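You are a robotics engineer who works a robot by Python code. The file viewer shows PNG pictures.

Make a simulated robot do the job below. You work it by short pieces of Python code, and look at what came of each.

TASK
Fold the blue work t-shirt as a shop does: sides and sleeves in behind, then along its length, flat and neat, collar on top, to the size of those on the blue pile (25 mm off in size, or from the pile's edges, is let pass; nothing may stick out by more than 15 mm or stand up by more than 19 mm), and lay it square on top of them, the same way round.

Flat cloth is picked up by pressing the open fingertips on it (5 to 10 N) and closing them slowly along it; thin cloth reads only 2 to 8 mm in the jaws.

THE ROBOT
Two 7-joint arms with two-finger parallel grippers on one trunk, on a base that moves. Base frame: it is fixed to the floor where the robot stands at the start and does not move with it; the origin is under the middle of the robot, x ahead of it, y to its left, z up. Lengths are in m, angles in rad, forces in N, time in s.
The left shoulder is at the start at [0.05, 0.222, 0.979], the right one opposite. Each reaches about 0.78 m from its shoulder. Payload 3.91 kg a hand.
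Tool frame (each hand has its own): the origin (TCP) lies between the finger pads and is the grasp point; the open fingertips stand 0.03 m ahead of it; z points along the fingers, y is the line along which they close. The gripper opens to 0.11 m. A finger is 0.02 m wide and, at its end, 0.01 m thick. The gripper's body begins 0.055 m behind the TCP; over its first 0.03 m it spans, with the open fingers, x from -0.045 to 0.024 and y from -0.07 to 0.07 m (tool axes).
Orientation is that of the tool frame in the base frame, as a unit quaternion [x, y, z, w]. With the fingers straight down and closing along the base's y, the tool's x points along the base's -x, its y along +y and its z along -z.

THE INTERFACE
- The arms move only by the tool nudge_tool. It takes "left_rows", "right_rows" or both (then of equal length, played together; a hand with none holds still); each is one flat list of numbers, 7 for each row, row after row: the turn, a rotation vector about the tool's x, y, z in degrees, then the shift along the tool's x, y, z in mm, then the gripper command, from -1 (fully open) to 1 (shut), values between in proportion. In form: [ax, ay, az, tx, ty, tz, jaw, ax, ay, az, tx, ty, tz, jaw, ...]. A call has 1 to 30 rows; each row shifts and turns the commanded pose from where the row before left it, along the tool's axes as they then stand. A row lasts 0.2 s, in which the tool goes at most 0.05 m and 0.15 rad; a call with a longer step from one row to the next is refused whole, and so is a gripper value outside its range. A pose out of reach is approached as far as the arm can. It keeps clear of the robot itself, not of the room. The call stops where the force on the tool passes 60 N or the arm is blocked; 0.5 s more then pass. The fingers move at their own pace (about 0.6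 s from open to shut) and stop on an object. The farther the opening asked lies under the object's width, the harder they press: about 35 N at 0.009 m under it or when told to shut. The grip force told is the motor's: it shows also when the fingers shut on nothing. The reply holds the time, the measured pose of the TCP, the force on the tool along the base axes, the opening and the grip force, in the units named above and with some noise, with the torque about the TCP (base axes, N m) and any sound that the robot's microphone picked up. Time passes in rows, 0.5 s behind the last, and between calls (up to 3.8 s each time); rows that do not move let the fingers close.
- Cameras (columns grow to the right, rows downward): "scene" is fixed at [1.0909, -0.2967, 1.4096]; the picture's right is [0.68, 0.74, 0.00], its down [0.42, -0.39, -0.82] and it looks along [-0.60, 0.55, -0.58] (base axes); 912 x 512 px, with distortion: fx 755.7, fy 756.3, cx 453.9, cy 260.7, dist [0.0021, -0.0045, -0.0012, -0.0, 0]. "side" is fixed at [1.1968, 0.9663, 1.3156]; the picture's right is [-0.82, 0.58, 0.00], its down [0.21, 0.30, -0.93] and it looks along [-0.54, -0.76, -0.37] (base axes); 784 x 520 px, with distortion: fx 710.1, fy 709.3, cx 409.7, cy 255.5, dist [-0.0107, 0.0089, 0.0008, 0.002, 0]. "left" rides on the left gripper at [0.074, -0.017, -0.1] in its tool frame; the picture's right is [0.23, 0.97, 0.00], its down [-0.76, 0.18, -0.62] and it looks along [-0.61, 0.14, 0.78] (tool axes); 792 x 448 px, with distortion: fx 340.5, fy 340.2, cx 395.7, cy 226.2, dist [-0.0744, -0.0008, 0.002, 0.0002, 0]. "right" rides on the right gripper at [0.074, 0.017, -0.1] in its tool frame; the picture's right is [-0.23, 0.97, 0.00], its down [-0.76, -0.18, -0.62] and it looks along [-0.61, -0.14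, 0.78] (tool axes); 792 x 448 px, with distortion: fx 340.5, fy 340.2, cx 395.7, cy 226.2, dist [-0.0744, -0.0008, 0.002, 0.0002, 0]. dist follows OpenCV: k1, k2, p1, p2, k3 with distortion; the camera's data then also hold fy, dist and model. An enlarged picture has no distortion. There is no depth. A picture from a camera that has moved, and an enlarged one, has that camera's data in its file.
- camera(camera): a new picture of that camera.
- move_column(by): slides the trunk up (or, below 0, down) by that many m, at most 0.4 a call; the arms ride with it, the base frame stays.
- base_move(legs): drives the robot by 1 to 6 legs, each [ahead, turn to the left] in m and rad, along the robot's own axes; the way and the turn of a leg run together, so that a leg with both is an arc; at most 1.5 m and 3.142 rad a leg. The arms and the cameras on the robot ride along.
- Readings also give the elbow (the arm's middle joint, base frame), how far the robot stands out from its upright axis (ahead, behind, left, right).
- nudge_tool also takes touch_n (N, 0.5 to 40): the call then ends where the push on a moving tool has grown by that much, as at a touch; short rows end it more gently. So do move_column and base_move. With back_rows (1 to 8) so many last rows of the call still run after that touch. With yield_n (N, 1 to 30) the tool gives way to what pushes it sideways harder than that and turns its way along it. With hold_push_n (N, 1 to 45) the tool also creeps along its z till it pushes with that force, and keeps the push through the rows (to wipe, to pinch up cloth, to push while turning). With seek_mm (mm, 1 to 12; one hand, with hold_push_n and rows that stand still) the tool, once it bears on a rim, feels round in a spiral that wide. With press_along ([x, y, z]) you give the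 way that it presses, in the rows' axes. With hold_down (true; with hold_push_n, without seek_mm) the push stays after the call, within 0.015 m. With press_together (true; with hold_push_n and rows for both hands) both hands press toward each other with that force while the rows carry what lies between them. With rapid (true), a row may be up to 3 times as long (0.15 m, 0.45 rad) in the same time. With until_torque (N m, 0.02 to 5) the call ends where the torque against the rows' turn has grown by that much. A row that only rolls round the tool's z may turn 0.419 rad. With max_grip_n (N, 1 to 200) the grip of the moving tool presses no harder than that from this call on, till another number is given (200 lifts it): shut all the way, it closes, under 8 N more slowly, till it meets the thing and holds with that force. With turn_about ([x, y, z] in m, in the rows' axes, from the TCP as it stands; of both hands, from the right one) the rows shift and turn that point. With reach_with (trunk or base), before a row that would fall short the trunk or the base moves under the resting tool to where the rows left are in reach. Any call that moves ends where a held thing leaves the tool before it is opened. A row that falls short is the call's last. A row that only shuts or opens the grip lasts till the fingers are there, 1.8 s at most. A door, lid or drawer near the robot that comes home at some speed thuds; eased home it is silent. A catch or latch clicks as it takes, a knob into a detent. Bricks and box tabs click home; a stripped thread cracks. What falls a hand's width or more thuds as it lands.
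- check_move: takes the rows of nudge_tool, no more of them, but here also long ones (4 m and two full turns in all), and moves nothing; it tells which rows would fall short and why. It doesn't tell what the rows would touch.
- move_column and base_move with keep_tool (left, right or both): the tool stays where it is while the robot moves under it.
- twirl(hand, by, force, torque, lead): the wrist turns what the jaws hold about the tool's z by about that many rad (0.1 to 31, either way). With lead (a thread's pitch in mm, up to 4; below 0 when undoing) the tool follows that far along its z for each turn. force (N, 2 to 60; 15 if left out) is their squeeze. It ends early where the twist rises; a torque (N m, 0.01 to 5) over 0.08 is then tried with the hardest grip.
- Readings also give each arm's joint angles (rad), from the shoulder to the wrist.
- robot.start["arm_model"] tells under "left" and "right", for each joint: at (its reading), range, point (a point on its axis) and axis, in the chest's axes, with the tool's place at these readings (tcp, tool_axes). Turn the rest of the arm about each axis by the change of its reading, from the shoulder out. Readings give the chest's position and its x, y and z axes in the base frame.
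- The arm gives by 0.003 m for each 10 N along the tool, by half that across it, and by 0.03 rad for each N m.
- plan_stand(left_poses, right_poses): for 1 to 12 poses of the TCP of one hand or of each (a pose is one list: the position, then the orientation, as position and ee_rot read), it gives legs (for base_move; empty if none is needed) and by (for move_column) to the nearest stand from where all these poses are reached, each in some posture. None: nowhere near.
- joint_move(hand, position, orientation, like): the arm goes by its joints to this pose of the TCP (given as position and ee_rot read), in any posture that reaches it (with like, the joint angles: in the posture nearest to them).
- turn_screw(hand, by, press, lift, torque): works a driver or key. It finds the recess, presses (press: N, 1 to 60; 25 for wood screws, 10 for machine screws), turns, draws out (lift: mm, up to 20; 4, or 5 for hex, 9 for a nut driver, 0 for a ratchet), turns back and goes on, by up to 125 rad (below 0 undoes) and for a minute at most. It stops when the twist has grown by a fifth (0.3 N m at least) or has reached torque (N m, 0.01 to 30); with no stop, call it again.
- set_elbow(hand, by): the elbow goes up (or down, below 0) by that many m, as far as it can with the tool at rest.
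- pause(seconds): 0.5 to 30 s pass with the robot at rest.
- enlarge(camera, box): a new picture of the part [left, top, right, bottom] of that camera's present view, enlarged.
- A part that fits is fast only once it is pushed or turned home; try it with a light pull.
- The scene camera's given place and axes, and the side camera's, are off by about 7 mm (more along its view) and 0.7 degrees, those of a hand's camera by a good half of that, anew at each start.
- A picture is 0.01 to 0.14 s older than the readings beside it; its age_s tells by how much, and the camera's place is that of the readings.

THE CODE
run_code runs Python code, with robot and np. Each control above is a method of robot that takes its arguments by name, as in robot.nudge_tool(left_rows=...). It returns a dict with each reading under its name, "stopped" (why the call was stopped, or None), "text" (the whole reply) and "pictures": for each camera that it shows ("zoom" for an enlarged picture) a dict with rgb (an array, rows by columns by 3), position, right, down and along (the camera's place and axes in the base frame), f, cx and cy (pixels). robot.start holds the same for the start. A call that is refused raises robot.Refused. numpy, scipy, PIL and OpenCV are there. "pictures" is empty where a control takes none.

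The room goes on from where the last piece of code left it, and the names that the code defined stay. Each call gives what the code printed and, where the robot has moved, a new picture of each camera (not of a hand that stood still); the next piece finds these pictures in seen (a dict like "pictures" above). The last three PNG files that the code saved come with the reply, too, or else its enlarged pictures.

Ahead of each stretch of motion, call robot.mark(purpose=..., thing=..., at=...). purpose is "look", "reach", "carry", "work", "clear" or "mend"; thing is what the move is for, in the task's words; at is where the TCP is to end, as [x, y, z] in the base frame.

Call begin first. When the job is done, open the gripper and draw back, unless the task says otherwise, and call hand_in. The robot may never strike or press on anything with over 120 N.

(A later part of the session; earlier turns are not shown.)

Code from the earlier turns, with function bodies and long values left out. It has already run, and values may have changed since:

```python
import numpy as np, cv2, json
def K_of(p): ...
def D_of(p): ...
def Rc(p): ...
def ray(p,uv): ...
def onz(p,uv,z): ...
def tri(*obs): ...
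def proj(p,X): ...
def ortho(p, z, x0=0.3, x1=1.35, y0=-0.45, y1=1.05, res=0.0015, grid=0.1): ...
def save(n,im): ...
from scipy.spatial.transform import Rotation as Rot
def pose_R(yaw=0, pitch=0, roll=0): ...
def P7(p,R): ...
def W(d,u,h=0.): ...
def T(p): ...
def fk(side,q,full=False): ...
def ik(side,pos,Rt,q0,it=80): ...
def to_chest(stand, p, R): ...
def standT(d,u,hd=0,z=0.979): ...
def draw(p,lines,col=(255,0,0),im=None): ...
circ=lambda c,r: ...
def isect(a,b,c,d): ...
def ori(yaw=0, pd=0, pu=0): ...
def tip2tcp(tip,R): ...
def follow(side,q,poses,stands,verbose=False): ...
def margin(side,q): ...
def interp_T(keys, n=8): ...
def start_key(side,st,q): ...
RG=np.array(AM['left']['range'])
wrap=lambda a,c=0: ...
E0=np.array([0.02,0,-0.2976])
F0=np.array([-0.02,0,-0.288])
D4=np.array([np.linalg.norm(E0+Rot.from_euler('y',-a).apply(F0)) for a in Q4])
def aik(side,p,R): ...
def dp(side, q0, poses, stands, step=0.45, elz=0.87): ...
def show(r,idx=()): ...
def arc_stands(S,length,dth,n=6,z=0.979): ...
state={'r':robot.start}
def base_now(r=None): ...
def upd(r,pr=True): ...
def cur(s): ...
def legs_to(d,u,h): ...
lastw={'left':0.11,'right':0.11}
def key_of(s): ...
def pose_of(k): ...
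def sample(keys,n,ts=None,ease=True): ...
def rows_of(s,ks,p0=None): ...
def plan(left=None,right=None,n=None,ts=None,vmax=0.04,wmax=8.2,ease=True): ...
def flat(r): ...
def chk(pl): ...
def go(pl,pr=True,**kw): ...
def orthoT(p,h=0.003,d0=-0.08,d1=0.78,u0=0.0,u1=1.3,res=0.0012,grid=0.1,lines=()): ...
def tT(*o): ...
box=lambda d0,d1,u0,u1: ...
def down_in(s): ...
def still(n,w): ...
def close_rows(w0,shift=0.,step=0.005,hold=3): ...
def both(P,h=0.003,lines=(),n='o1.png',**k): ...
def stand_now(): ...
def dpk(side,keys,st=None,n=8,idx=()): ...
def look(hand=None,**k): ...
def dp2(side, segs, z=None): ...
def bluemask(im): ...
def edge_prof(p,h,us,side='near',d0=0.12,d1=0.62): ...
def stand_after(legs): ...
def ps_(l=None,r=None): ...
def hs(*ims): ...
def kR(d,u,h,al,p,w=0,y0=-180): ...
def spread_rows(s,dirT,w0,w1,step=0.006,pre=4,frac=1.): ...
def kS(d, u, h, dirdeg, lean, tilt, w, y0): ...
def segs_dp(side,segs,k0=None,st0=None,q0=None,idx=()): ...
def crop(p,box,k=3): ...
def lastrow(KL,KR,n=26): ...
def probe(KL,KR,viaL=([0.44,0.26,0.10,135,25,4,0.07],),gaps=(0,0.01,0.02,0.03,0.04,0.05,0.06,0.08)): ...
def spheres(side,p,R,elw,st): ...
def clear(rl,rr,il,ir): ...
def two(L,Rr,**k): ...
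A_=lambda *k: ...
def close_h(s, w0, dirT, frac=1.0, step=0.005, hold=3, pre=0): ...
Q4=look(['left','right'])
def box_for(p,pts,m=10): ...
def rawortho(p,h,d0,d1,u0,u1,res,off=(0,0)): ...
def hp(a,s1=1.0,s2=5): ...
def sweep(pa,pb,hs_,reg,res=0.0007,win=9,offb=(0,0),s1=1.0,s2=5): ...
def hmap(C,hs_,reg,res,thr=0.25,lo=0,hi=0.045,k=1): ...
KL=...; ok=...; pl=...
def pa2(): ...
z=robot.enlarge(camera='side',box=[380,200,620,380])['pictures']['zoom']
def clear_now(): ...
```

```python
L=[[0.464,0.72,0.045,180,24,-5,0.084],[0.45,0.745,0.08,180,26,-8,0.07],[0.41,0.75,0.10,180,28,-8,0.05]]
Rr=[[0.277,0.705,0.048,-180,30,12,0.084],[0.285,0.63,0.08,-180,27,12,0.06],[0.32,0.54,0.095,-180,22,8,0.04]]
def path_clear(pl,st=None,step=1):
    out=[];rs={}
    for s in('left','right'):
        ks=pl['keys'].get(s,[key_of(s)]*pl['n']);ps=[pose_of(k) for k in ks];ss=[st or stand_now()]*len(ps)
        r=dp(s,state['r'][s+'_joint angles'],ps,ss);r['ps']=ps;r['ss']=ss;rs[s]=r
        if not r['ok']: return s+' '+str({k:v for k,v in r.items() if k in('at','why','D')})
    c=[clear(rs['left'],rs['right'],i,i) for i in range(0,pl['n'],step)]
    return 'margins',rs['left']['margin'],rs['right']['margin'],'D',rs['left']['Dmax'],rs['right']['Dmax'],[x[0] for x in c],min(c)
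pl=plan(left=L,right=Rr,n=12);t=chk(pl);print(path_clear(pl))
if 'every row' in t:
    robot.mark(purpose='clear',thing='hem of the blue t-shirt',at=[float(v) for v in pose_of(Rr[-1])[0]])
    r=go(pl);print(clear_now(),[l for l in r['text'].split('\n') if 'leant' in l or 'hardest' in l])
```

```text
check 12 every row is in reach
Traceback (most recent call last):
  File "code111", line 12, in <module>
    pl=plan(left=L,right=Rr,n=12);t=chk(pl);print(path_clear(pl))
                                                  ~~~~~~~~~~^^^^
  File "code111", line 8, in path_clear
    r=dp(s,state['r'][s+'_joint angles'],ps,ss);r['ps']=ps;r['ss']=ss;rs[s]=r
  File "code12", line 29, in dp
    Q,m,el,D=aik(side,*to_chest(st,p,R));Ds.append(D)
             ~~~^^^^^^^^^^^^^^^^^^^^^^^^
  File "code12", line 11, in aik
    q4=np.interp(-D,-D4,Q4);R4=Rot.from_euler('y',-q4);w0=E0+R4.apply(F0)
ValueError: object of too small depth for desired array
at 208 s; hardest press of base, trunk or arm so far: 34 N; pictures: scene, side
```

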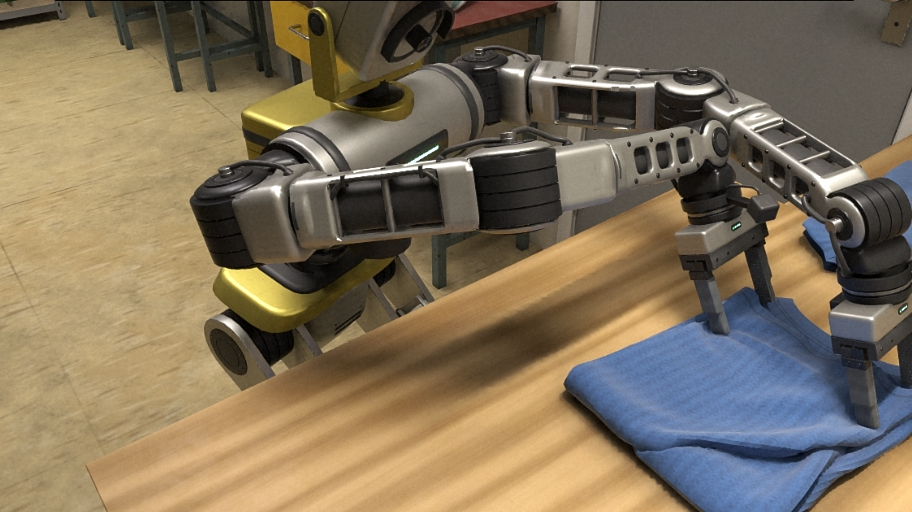

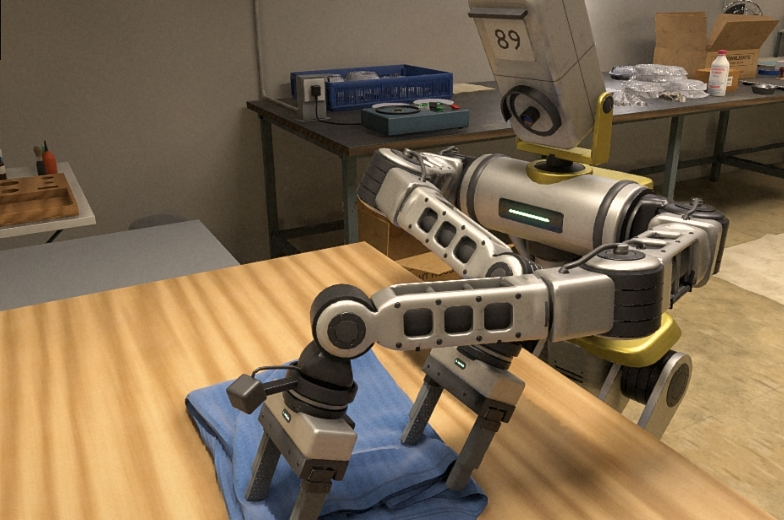

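```python
PQ4=Q4
qq=np.linspace(0,2.6,2601);DD=np.linalg.norm(E0+Rot.from_euler('y',-qq[:,None]).apply(F0),axis=1);i0=DD.argmax()
Q4=np.interp(-D4,-DD[i0:],qq[i0:]);print(Q4[[0,1,-2,-1]],D4[[0,-1]])
print(path_clear(pl))
c=path_clear(pl)
if not isinstance(c,str) and c[6][1]>c[6][0]-0.001:
    robot.mark(purpose='clear',thing='hem of the blue t-shirt',at=[float(v) for v in pose_of(Rr[-1])[0]])
    r=go(pl);print(clear_now(),[l for l in r['text'].split('\n') if 'leant' in l or 'hardest' in l])
```

```text
[0.14       0.14640397 2.6        2.6       ] [0.58696396 0.1675413 ]
('margins', 0.68, 0.21, 'D', np.float64(0.554), np.float64(0.516), [-0.03, -0.016, -0.001, 0.011, 0.022, 0.04, 0.072, 0.098, 0.106, 0.103, 0.104, 0.107], (-0.03, 'fore-wrist'))
t 210.8 stopped None base [-0.156  0.428 15.659] chest z 0.978
  left tip [0.4101 0.7469 0.0973] w 0.0499 g 0.2 F [-1.8, 0.6, 0.1] q [1.789, 0.56, -1.559, 1.19, -1.496, 1.26, 0.363]
  right tip [0.3208 0.5402 0.0882] w 0.0397 g 0.1 F [-0.6, 0.5, 0.3] q [1.986, 0.337, -1.702, 1.674, -1.56, 1.405, 1.621]
[(0.103, 'body-body'), (0.136, 'flange-body'), (0.14, 'body-flange'), (0.145, 'wrist-body'), (0.152, 'body-fing')] ['the right wrist leant on something, up to 32 N', 'hardest press of base, trunk or arm so far: 34 N']
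at 211 s; hardest press of base, trunk or arm so far: 34 N; pictures: scene, right, left, side
```

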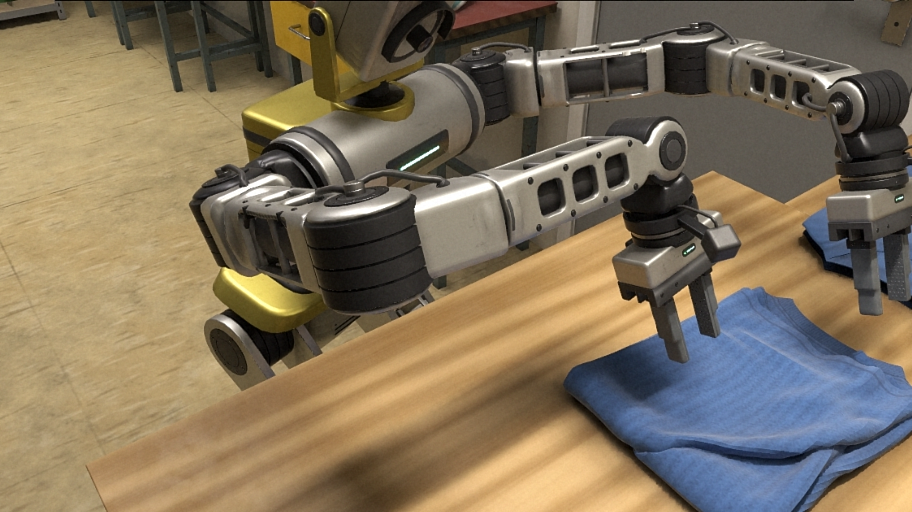

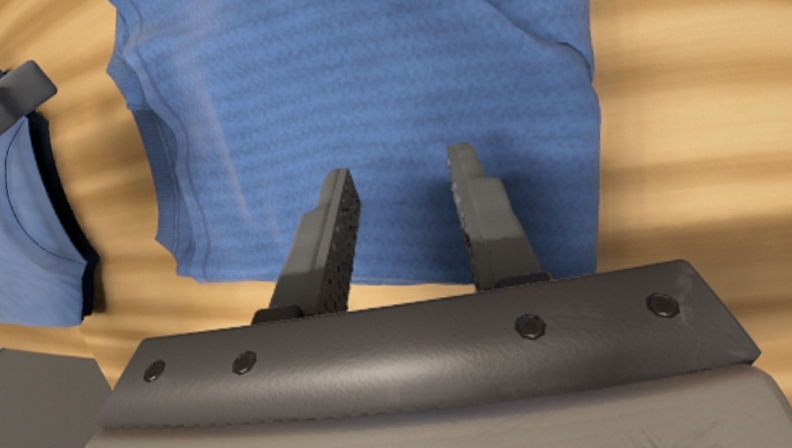

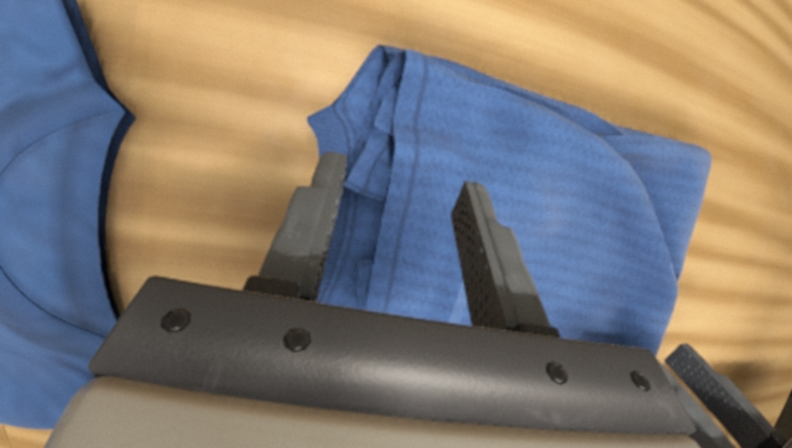

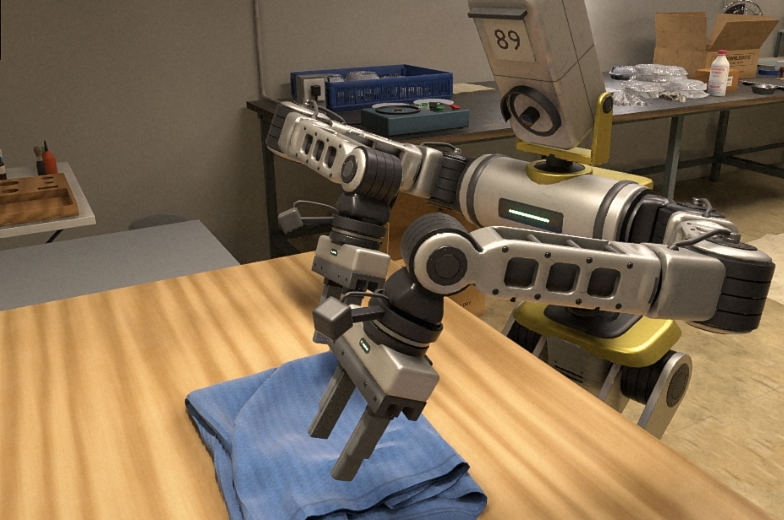

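```python
PA=look(['left','right'])
kw=dict(d0=0.18,d1=0.54,u0=0.36,u1=0.86,res=0.0006,grid=0.05)
save('a.png',np.vstack([np.hstack([orthoT(PA['scene'],0.018,**kw),orthoT(PA['side'],0.018,**kw)]),np.hstack([orthoT(PA['left'],0.018,**kw),orthoT(PA['right'],0.018,**kw)])]))
zs5=robot.enlarge(camera='scene',box=[540,270,912,512])['pictures']['zoom'];save('b.png',zs5['rgb'])
zd5=robot.enlarge(camera='side',box=[170,330,500,520])['pictures']['zoom'];save('c.png',zd5['rgb'])
```

```text
at 211 s; hardest press of base, trunk or arm so far: 34 N; pictures: a.png, b.png, c.png
```

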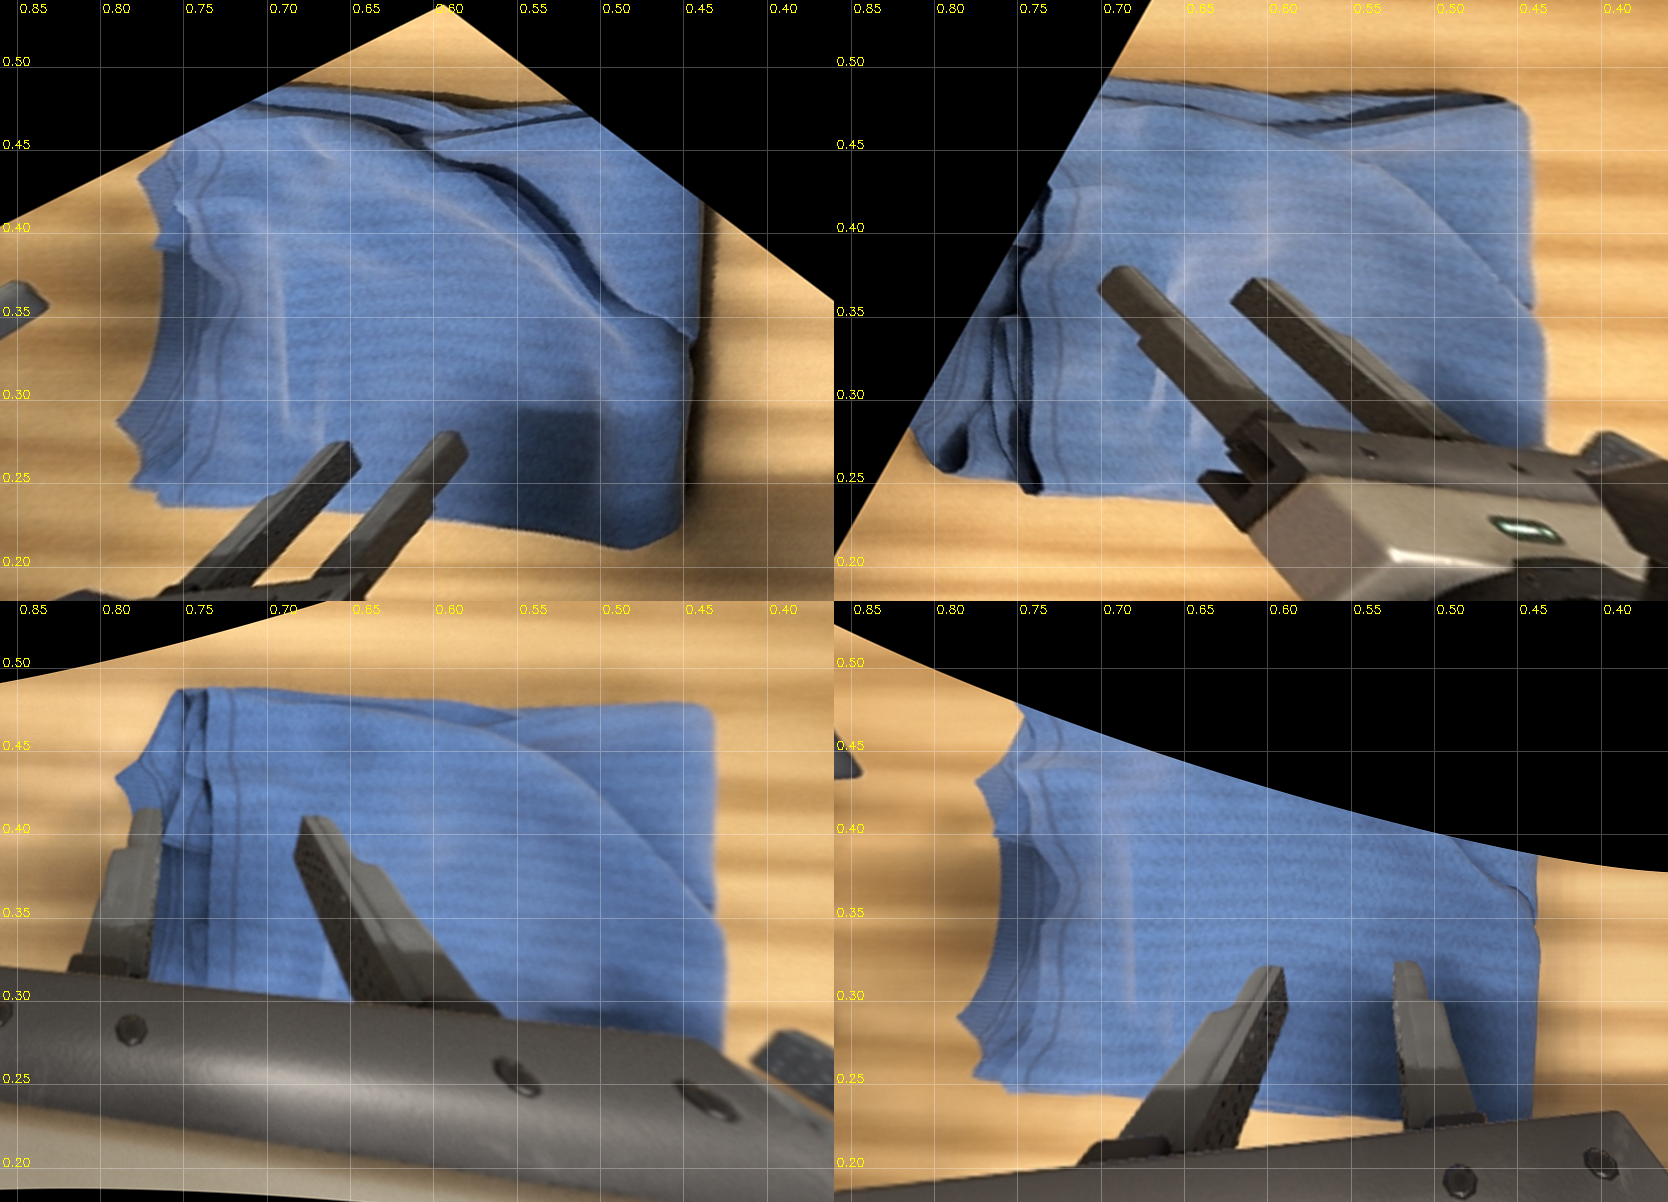

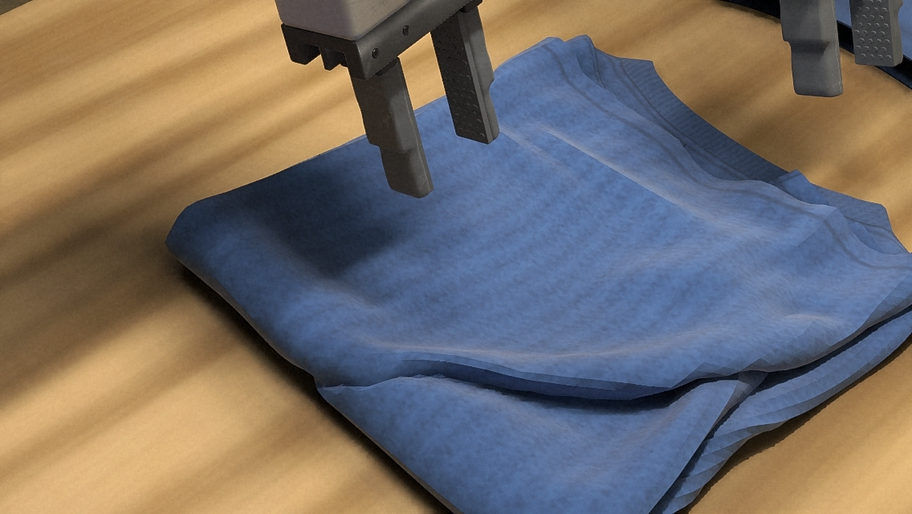

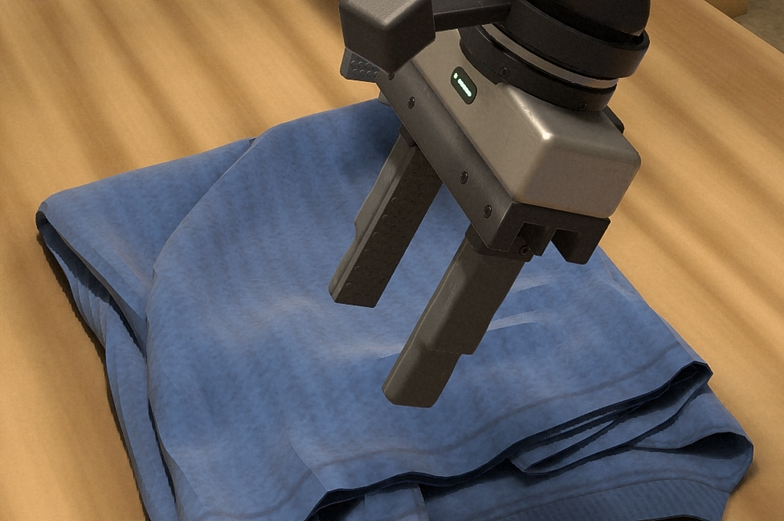

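```python
K1=kS(0.4225,0.535,0.045,120,14,-0.5,0.059,-150)
pl=plan(right=[[0.39,0.535,0.075,-162,16,7,0.055],K1],n=7);t=chk(pl);c=path_clear(pl);print(c)
if 'every row' in t and c[-1][0]>0.02:
    robot.mark(purpose='reach',thing='ridge in the blue t-shirt',at=[float(v) for v in pose_of(K1)[0]])
    r=go(pl);print(clear_now())
    PB=look(['right']);zs6=robot.enlarge(camera='scene',box=[600,380,860,512])['pictures']['zoom'];save('b.png',zs6['rgb'])
    save('a.png',orthoT(PB['right'],0.03,d0=0.3,d1=0.52,u0=0.4,u1=0.7,res=0.0004,grid=0.02))
```

```text
check 7 every row is in reach
('margins', 0.81, 0.64, 'D', np.float64(0.504), np.float64(0.515), [0.098, 0.094, 0.093, 0.094, 0.098, 0.102, 0.106], (0.093, 'body-body'))
t 212.7 stopped None base [-0.156  0.428 15.659] chest z 0.978
  left tip [0.4101 0.7467 0.097 ] w 0.0499 g 0.1 F [-2.1, 0.6, -0.1] q [1.787, 0.559, -1.557, 1.189, -1.496, 1.26, 0.361]
  right tip [0.4229 0.5357 0.0453] w 0.0595 g 0.1 F [-0.2, -0.1, -0.3] q [1.803, 0.234, -1.693, 1.101, -1.473, 1.408, 0.62]
[(0.105, 'body-body'), (0.128, 'body-flange'), (0.134, 'body-wrist'), (0.147, 'body-fore'), (0.15, 'body-cam')]
at 213 s; hardest press of base, trunk or arm so far: 34 N; pictures: scene, right, side, b.png, a.png
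```

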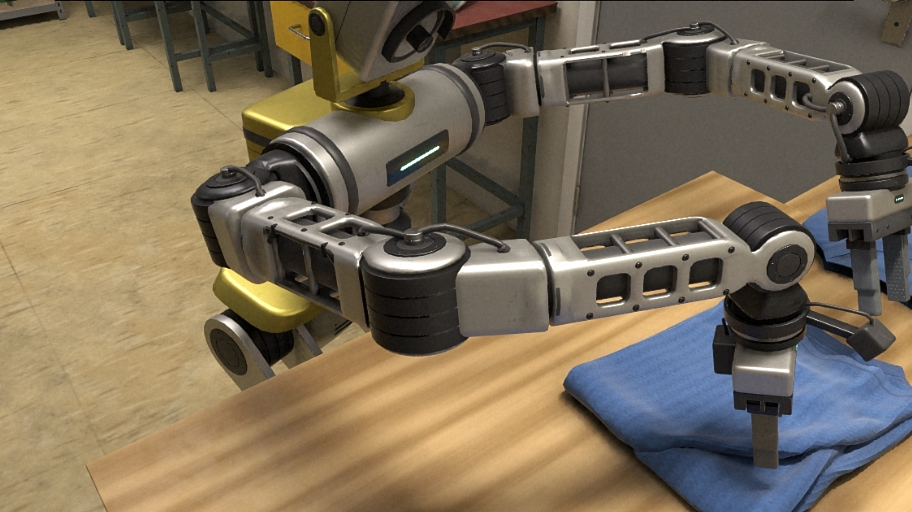

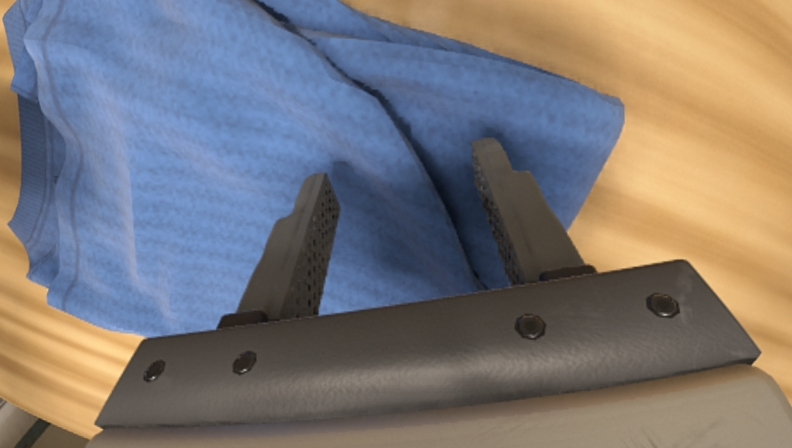

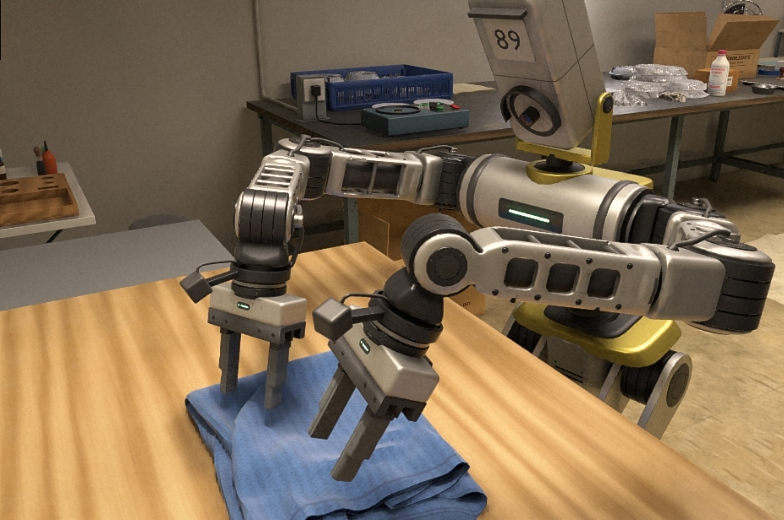

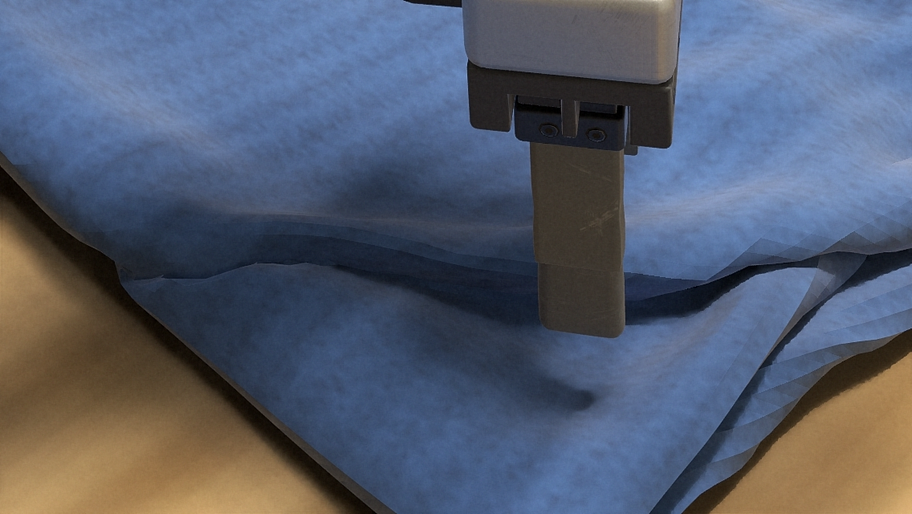

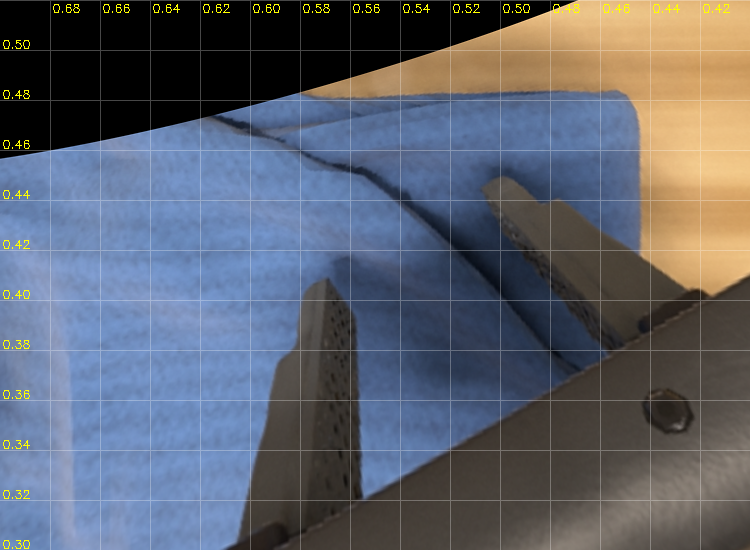

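```python
K2=kS(0.4225,0.535,0.017,120,14,-0.5,0.059,-150)
pl=plan(right=[K2],n=4);r=go(pl)
robot.mark(purpose='work',thing='smooth the ridge out of the blue t-shirt',at=[float(v) for v in pose_of(kS(0.431,0.52,0.011,120,14,-0.5,0.094,-150))[0]])
r=upd(robot.nudge_tool(right_rows=spread_rows('right',(0.5,-0.866),0.059,0.095,step=0.0045,pre=4),hold_push_n=7,press_along=down_in('right')))
lastw['right']=0.095
zs6=robot.enlarge(camera='scene',box=[540,300,912,512])['pictures']['zoom'];save('b.png',zs6['rgb'])
```

```text
t 214.1 stopped None base [-0.156  0.428 15.659] chest z 0.978
  left tip [0.4101 0.7468 0.097 ] w 0.0499 g 0.0 F [-2.1, 0.7, -0.1] q [1.787, 0.559, -1.557, 1.189, -1.496, 1.26, 0.361]
  right tip [0.4229 0.5344 0.0164] w 0.0583 g 0.1 F [-0.9, -1.8, -0.1] q [1.758, 0.246, -1.714, 1.134, -1.504, 1.358, 0.642]
t 216.9 stopped None base [-0.156  0.428 15.659] chest z 0.978
  left tip [0.4095 0.7469 0.0974] w 0.0499 g 0.2 F [-2.2, 0.6, -0.1] q [1.787, 0.559, -1.557, 1.189, -1.496, 1.26, 0.361]
  right tip [0.4293 0.5223 0.0101] w 0.0942 g 0.0 F [-3.3, 3.5, 7.1] q [1.742, 0.284, -1.714, 1.147, -1.508, 1.34, 0.607]
at 217 s; hardest press of base, trunk or arm so far: 34 N; pictures: scene, right, side, b.png
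```

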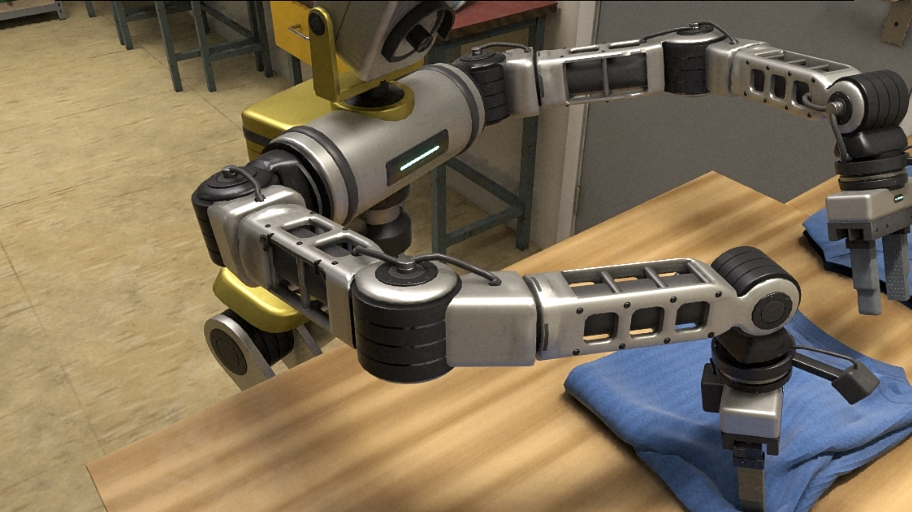

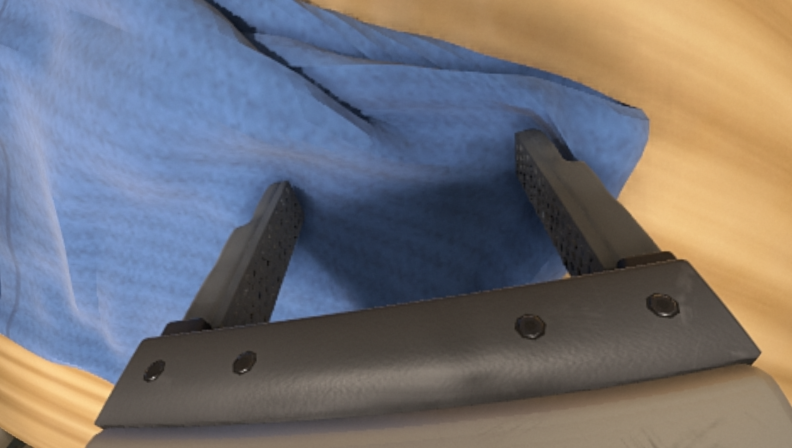

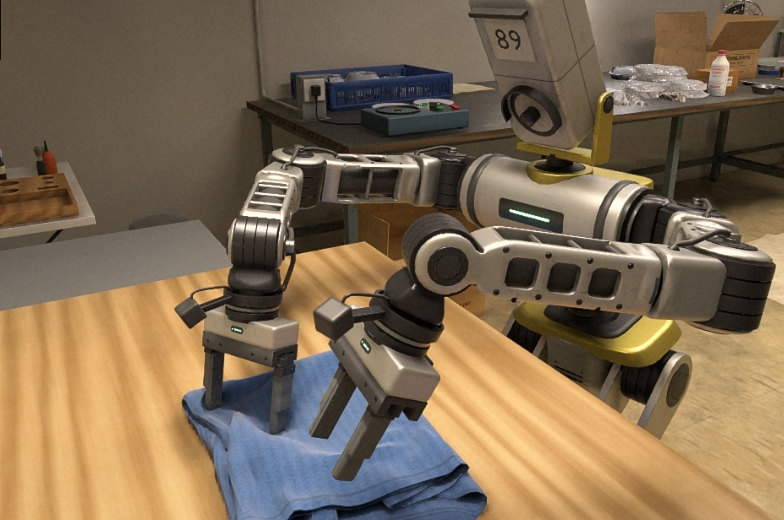

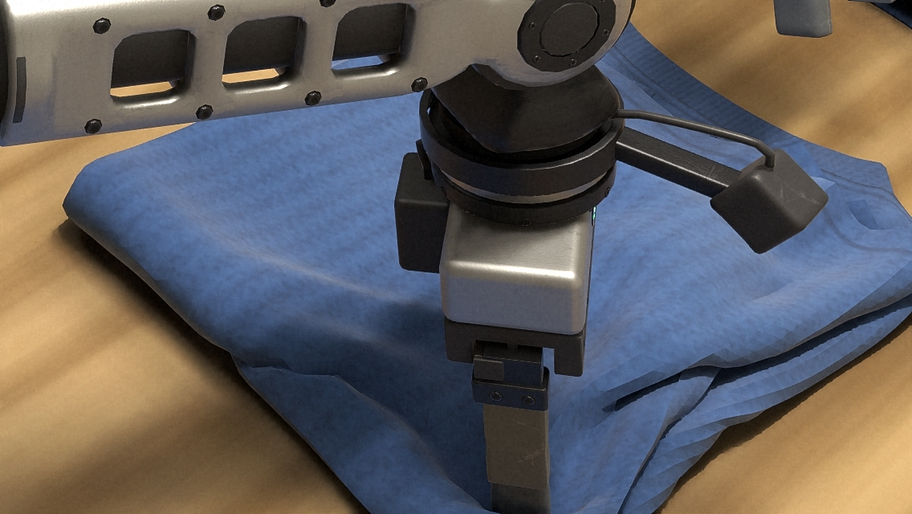

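```python
def seq(side,segs,k0=None,st0=None,q0=None):
    # like segs_dp, with ('col',dz) and ('goto',(d,u,hd)) in which the arms ride
    st=list(st0 or stand_now());k=np.array(key_of(side)[:6] if k0 is None else k0[:6],float);ps=[];ss=[];marks=[];ks=[]
    for t,v in segs:
        if t=='arm':
            p=interp_T([k]+[x[:6] for x in v],7);ps+=p;ss+=[tuple(st)]*len(p);k=np.array(v[-1][:6],float)
        elif t=='col': st[3]+=v;k=k+np.array([0,0,v,0,0,0]);ps+=interp_T([k,k],1);ss.append(tuple(st))
        elif t=='goto':
            n=list(standT(*v,st[3]));a=n[2]-st[2];Rz=Rot.from_euler('z',a).as_matrix();tip=np.array([n[0],n[1],0])+Rz@(W(*k[:3])-np.array([st[0],st[1],0]));st=n
            k=np.r_[T(tip),k[3]+np.degrees(a),k[4]*np.cos(a)-k[5]*np.sin(a),k[4]*np.sin(a)+k[5]*np.cos(a)];ps+=interp_T([k,k],1);ss.append(tuple(st))
        elif t=='keep':
            for i in range(8):
                h=st[2]+np.radians(v[1])/16;st[0]+=v[0]/8*np.cos(h);st[1]+=v[0]/8*np.sin(h);st[2]+=np.radians(v[1])/8;ps+=interp_T([k,k],1);ss.append(tuple(st))
        marks.append(len(ps)-1);ks.append(k.copy())
    r=dp(side,state['r'][side+'_joint angles'] if q0 is None else q0,ps,ss);r.update(ps=ps,ss=ss,marks=marks,ks=ks);return r
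def two2(L,Rr,pr=True):
    a=seq('left',L);b=seq('right',Rr)
    for nm,r,side in(('L',a,'left'),('R',b,'right')):
        if r['ok']:
            mm=np.minimum(r['q']-RG[:,0],RG[:,1]-r['q']);mm[:,3]=RG[3,1]-r['q'][:,3]
            Ds=[aik(side,*to_chest(r['ss'][i],*r['ps'][i]))[3] for i in r['marks']]
            print('  ',nm,r['margin'],' '.join(f"[{D:.2f} {mm[i].min():.2f}j{mm[i].argmin()+1}]" for i,D in zip(r['marks'],Ds)))
        else: print('  ',nm,'fail',r['why'],r['D'],'seg',int(np.searchsorted(r['marks'],r['at'])))
    if a['ok'] and b['ok']: print('   clr',' '.join(f'{c[0]}{c[1][:12]}' for c in [clear(a,b,i,j) for i,j in zip(a['marks'],b['marks'])]))
    return a,b
hb=base_now()[2]
def route(side,hA,ur,hB,p,dz,yaw,lean=(-5,12,18)):
    d=0.454 if side=='right' else 0.27;d2=d-0.015;pre=[0.45,0.5,0.07,-165,20,7] if side=='right' else [0.27,0.64,0.09,(yaw+180)/2,30,0]
    return [A_(pre),('keep',(0,hA-hb)),A_([d,0.47,0.05,yaw,p,7],[d,0.48,0.012,yaw,p,7]),A_([d,0.49,0.15,yaw,p+3,0],[d2,0.50,0.38-dz,yaw,p+5,lean[0]]),('col',dz),('goto',(-0.16,ur,hA)),
      A_([d2,0.9,0.295,yaw,p+5,3]),A_([d2,1.0,0.285,yaw,p+5,lean[1]]),('col',-dz+0.03),('keep',(0,hB-hA)),A_([d2,1.12,0.15,yaw,p+2,lean[1]],[d2,1.21,0.06,yaw,p,lean[2]]),A_([d2,1.25,0.09,yaw,p,lean[2]])]
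for hA,ur,hB,dz in((16,0.78,52,0.1),(24,0.76,58,0.1),(24,0.80,52,0.1),(24,0.80,52,0.06),(24,0.84,50,0.1)):
    print(hA,ur,hB,dz);a,b_=two2(route('left',hA,ur,hB,36,dz,180),route('right',hA,ur,hB,28,dz,-180))
```

```text
16 0.78 52 0.1
   L 0.34 [0.34 0.49j4] [0.35 0.50j4] [0.37 0.46j2] [0.41 0.50j6] [0.41 0.50j6] [0.41 0.50j6] [0.36 0.51j6] [0.34 0.45j4] [0.34 0.45j4] [0.45 0.34j2] [0.47 0.56j2] [0.49 0.58j2]
   R 0.28 [0.50 0.71j6] [0.50 0.71j6] [0.46 0.78j3] [0.55 0.45j2] [0.55 0.45j2] [0.55 0.45j2] [0.52 0.54j2] [0.56 0.28j2] [0.56 0.28j2] [0.43 0.43j3] [0.55 0.67j3] [0.58 0.42j2]
   clr 0.129cam-wrist 0.129cam-wrist 0.023cam-wrist 0.016cam-wrist 0.016cam-wrist 0.016cam-wrist 0.017cam-wrist 0.019cam-wrist 0.019cam-wrist 0.019cam-wrist 0.025cam-wrist 0.025cam-wrist
24 0.76 58 0.1
   L 0.27 [0.34 0.49j4] [0.38 0.62j4] [0.39 0.34j2] [0.43 0.47j6] [0.43 0.47j6] [0.43 0.47j6] [0.38 0.51j6] [0.36 0.52j6] [0.36 0.52j6] [0.47 0.27j2] [0.50 0.41j2] [0.53 0.42j2]
   R 0.41 [0.50 0.71j6] [0.47 0.65j3] [0.43 0.73j3] [0.52 0.42j6] [0.52 0.42j6] [0.52 0.42j6] [0.51 0.51j3] [0.55 0.42j2] [0.55 0.42j2] [0.42 0.46j3] [0.54 0.76j3] [0.58 0.59j2]
   clr 0.129cam-wrist 0.129cam-wrist 0.023cam-wrist 0.016cam-wrist 0.016cam-wrist 0.016cam-wrist 0.017cam-wrist 0.019cam-wrist 0.019cam-wrist 0.019cam-wrist 0.025cam-wrist 0.025cam-wrist
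24 0.8 52 0.1
   L 0.3 [0.34 0.49j4] [0.38 0.62j4] [0.39 0.34j2] [0.43 0.47j6] [0.43 0.47j6] [0.43 0.47j6] [0.39 0.45j6] [0.36 0.44j6] [0.36 0.44j6] [0.45 0.30j2] [0.46 0.54j2] [0.48 0.57j2]
   R 0.42 [0.50 0.71j6] [0.47 0.65j3] [0.43 0.73j3] [0.52 0.42j6] [0.52 0.42j6] [0.52 0.42j6] [0.48 0.45j3] [0.52 0.53j3] [0.52 0.53j3] [0.42 0.49j6] [0.53 0.77j3] [0.57 0.60j2]
   clr 0.129cam-wrist 0.129cam-wrist 0.023cam-wrist 0.016cam-wrist 0.016cam-wrist 0.016cam-wrist 0.017cam-wrist 0.019cam-wrist 0.019cam-wrist 0.019cam-wrist 0.025cam-wrist 0.025cam-wrist
24 0.8 52 0.06
   L 0.29 [0.34 0.49j4] [0.38 0.62j4] [0.39 0.34j2] [0.46 0.50j6] [0.46 0.50j6] [0.46 0.50j6] [0.41 0.49j6] [0.39 0.49j6] [0.39 0.49j6] [0.47 0.29j2] [0.46 0.54j2] [0.48 0.57j2]
   R 0.38 [0.50 0.71j6] [0.47 0.65j3] [0.43 0.73j3] [0.54 0.39j6] [0.54 0.39j6] [0.54 0.39j6] [0.50 0.48j3] [0.53 0.52j2] [0.53 0.52j2] [0.44 0.44j6] [0.53 0.77j3] [0.57 0.60j2]
   clr 0.129cam-wrist 0.129cam-wrist 0.023cam-wrist 0.016cam-wrist 0.016cam-wrist 0.016cam-wrist 0.017cam-wrist 0.019cam-wrist 0.019cam-wrist 0.019cam-wrist 0.025cam-wrist 0.025cam-wrist
24 0.84 50 0.1
   L 0.24 [0.34 0.49j4] [0.38 0.62j4] [0.39 0.34j2] [0.43 0.47j6] [0.43 0.47j6] [0.43 0.47j6] [0.40 0.40j6] [0.37 0.46j6] [0.37 0.46j6] [0.45 0.24j2] [0.44 0.54j2] [0.46 0.59j2]
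   R 0.42 [0.50 0.71j6] [0.47 0.65j3] [0.43 0.73j3] [0.52 0.42j6] [0.52 0.42j6] [0.52 0.42j6] [0.46 0.49j3] [0.49 0.58j3] [0.49 0.58j3] [0.40 0.43j6] [0.51 0.75j6] [0.54 0.73j6]
   clr 0.129cam-wrist 0.129cam-wrist 0.023cam-wrist 0.016cam-wrist 0.016cam-wrist 0.016cam-wrist 0.017cam-wrist 0.019cam-wrist 0.019cam-wrist 0.019cam-wrist 0.025cam-wrist 0.025cam-wrist
at 217 s; hardest press of base, trunk or arm so far: 34 N; pictures: none, as the robot has not moved
```

```python
KR=[0.454,0.452,0.055,-180,26,7,0.052];KL=[0.270,0.462,0.06,180,37,7,0.052]
k=key_of('right');kr0=list(k);kr0[2]+=0.04
pl=plan(right=[kr0,[0.45,0.48,0.065,-170,22,7,0.065],KR,KR],left=[[0.36,0.725,0.10,180,31,-5,0.052],[0.28,0.64,0.095,180,35,0,0.052],[0.27,0.53,0.08,180,37,5,0.052],KL],n=14);t=chk(pl);c=path_clear(pl);print(c)
if 'every row' in t and c[-1][0]>0.015:
    robot.mark(purpose='reach',thing='folded edge of the blue t-shirt',at=[float(v) for v in pose_of(KR)[0]])
    r=go(pl);print(clear_now(),[l for l in r['text'].split('\n') if 'leant' in l])
```

```text
check 14 every row is in reach
('margins', 0.43, 0.67, 'D', np.float64(0.496), np.float64(0.514), [0.128, 0.123, 0.116, 0.111, 0.112, 0.126, 0.136, 0.117, 0.088, 0.065, 0.05, 0.04, 0.036, 0.034], (0.034, 'cam-wrist'))
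Traceback (most recent call last):
  File "code117", line 7, in <module>
    r=go(pl);print(clear_now(),[l for l in r['text'].split('\n') if 'leant' in l])
  File "code17", line 31, in go
    r=robot.nudge_tool(**{s+'_rows':flat(r) for s,r in pl['rows'].items()},**kw)
Refused: row 6 steps farther than a row can; nothing moved
at 217 s; hardest press of base, trunk or arm so far: 34 N; pictures: scene, side
```

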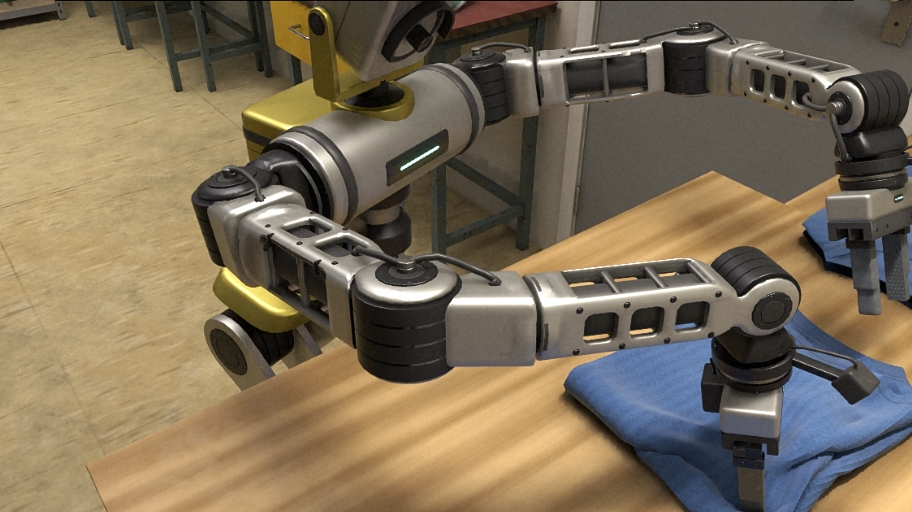

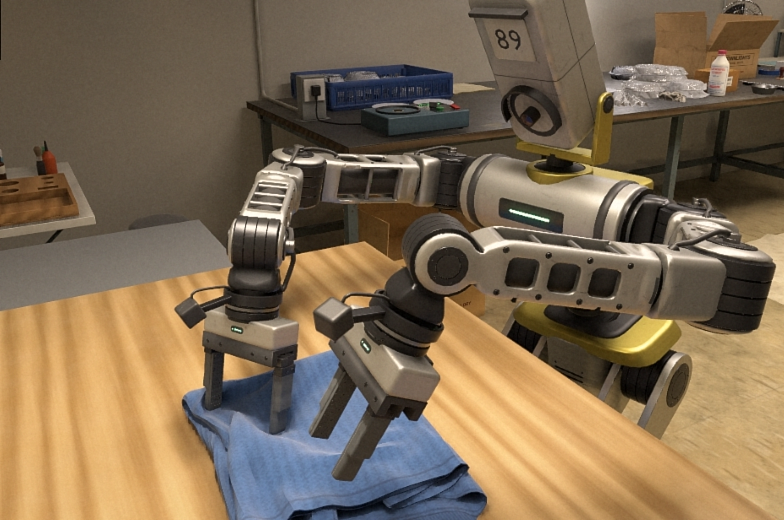

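```python
k=key_of('right');kr0=list(k);kr0[2]+=0.03
pl=plan(right=[kr0,[0.445,0.50,0.065,-168,20,7,0.07]],left=[[0.33,0.71,0.10,180,32,-4,0.052],[0.275,0.62,0.09,180,36,1,0.052]]);t=chk(pl);c=path_clear(pl);print(c)
if 'every row' in t and c[-1][0]>0.015:
    robot.mark(purpose='reach',thing='folded edge of the blue t-shirt',at=[float(v) for v in pose_of(KR)[0]])
    r=go(pl);print(clear_now(),[l for l in r['text'].split('\n') if 'leant' in l])
    PC=look(['left','right'])
    kw=dict(d0=0.18,d1=0.54,u0=0.36,u1=0.86,res=0.0006,grid=0.05)
    save('a.png',np.vstack([np.hstack([orthoT(PC['scene'],0.018,**kw),orthoT(PC['side'],0.018,**kw)]),np.hstack([orthoT(PC['left'],0.018,**kw),orthoT(PC['right'],0.018,**kw)])]))
    zs7=robot.enlarge(camera='scene',box=[540,270,912,512])['pictures']['zoom'];save('b.png',zs7['rgb'])
    zd7=robot.enlarge(camera='side',box=[170,330,500,520])['pictures']['zoom'];save('c.png',zd7['rgb'])
```

```text
check 7 every row is in reach
('margins', 0.43, 0.68, 'D', np.float64(0.483), np.float64(0.512), [0.128, 0.123, 0.118, 0.114, 0.114, 0.118, 0.113], (0.113, 'cam-wrist'))
t 218.8 stopped None base [-0.156  0.428 15.659] chest z 0.979
  left tip [0.2763 0.62   0.0905] w 0.053 g 0.1 F [-1.5, 1.3, 1.3] q [1.915, 0.635, -1.623, 2.075, -1.854, 1.351, 1.236]
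  right tip [0.4465 0.4975 0.06  ] w 0.0698 g 0.1 F [-0.8, 0.2, -1.3] q [1.847, 0.356, -1.728, 1.255, -1.587, 1.354, 0.977]
[(0.113, 'cam-wrist'), (0.117, 'fing-body'), (0.124, 'body-body'), (0.126, 'cam-fore'), (0.127, 'body-wrist')] []
at 219 s; hardest press of base, trunk or arm so far: 34 N; pictures: scene, right, left, side, a.png, b.png, c.png
```

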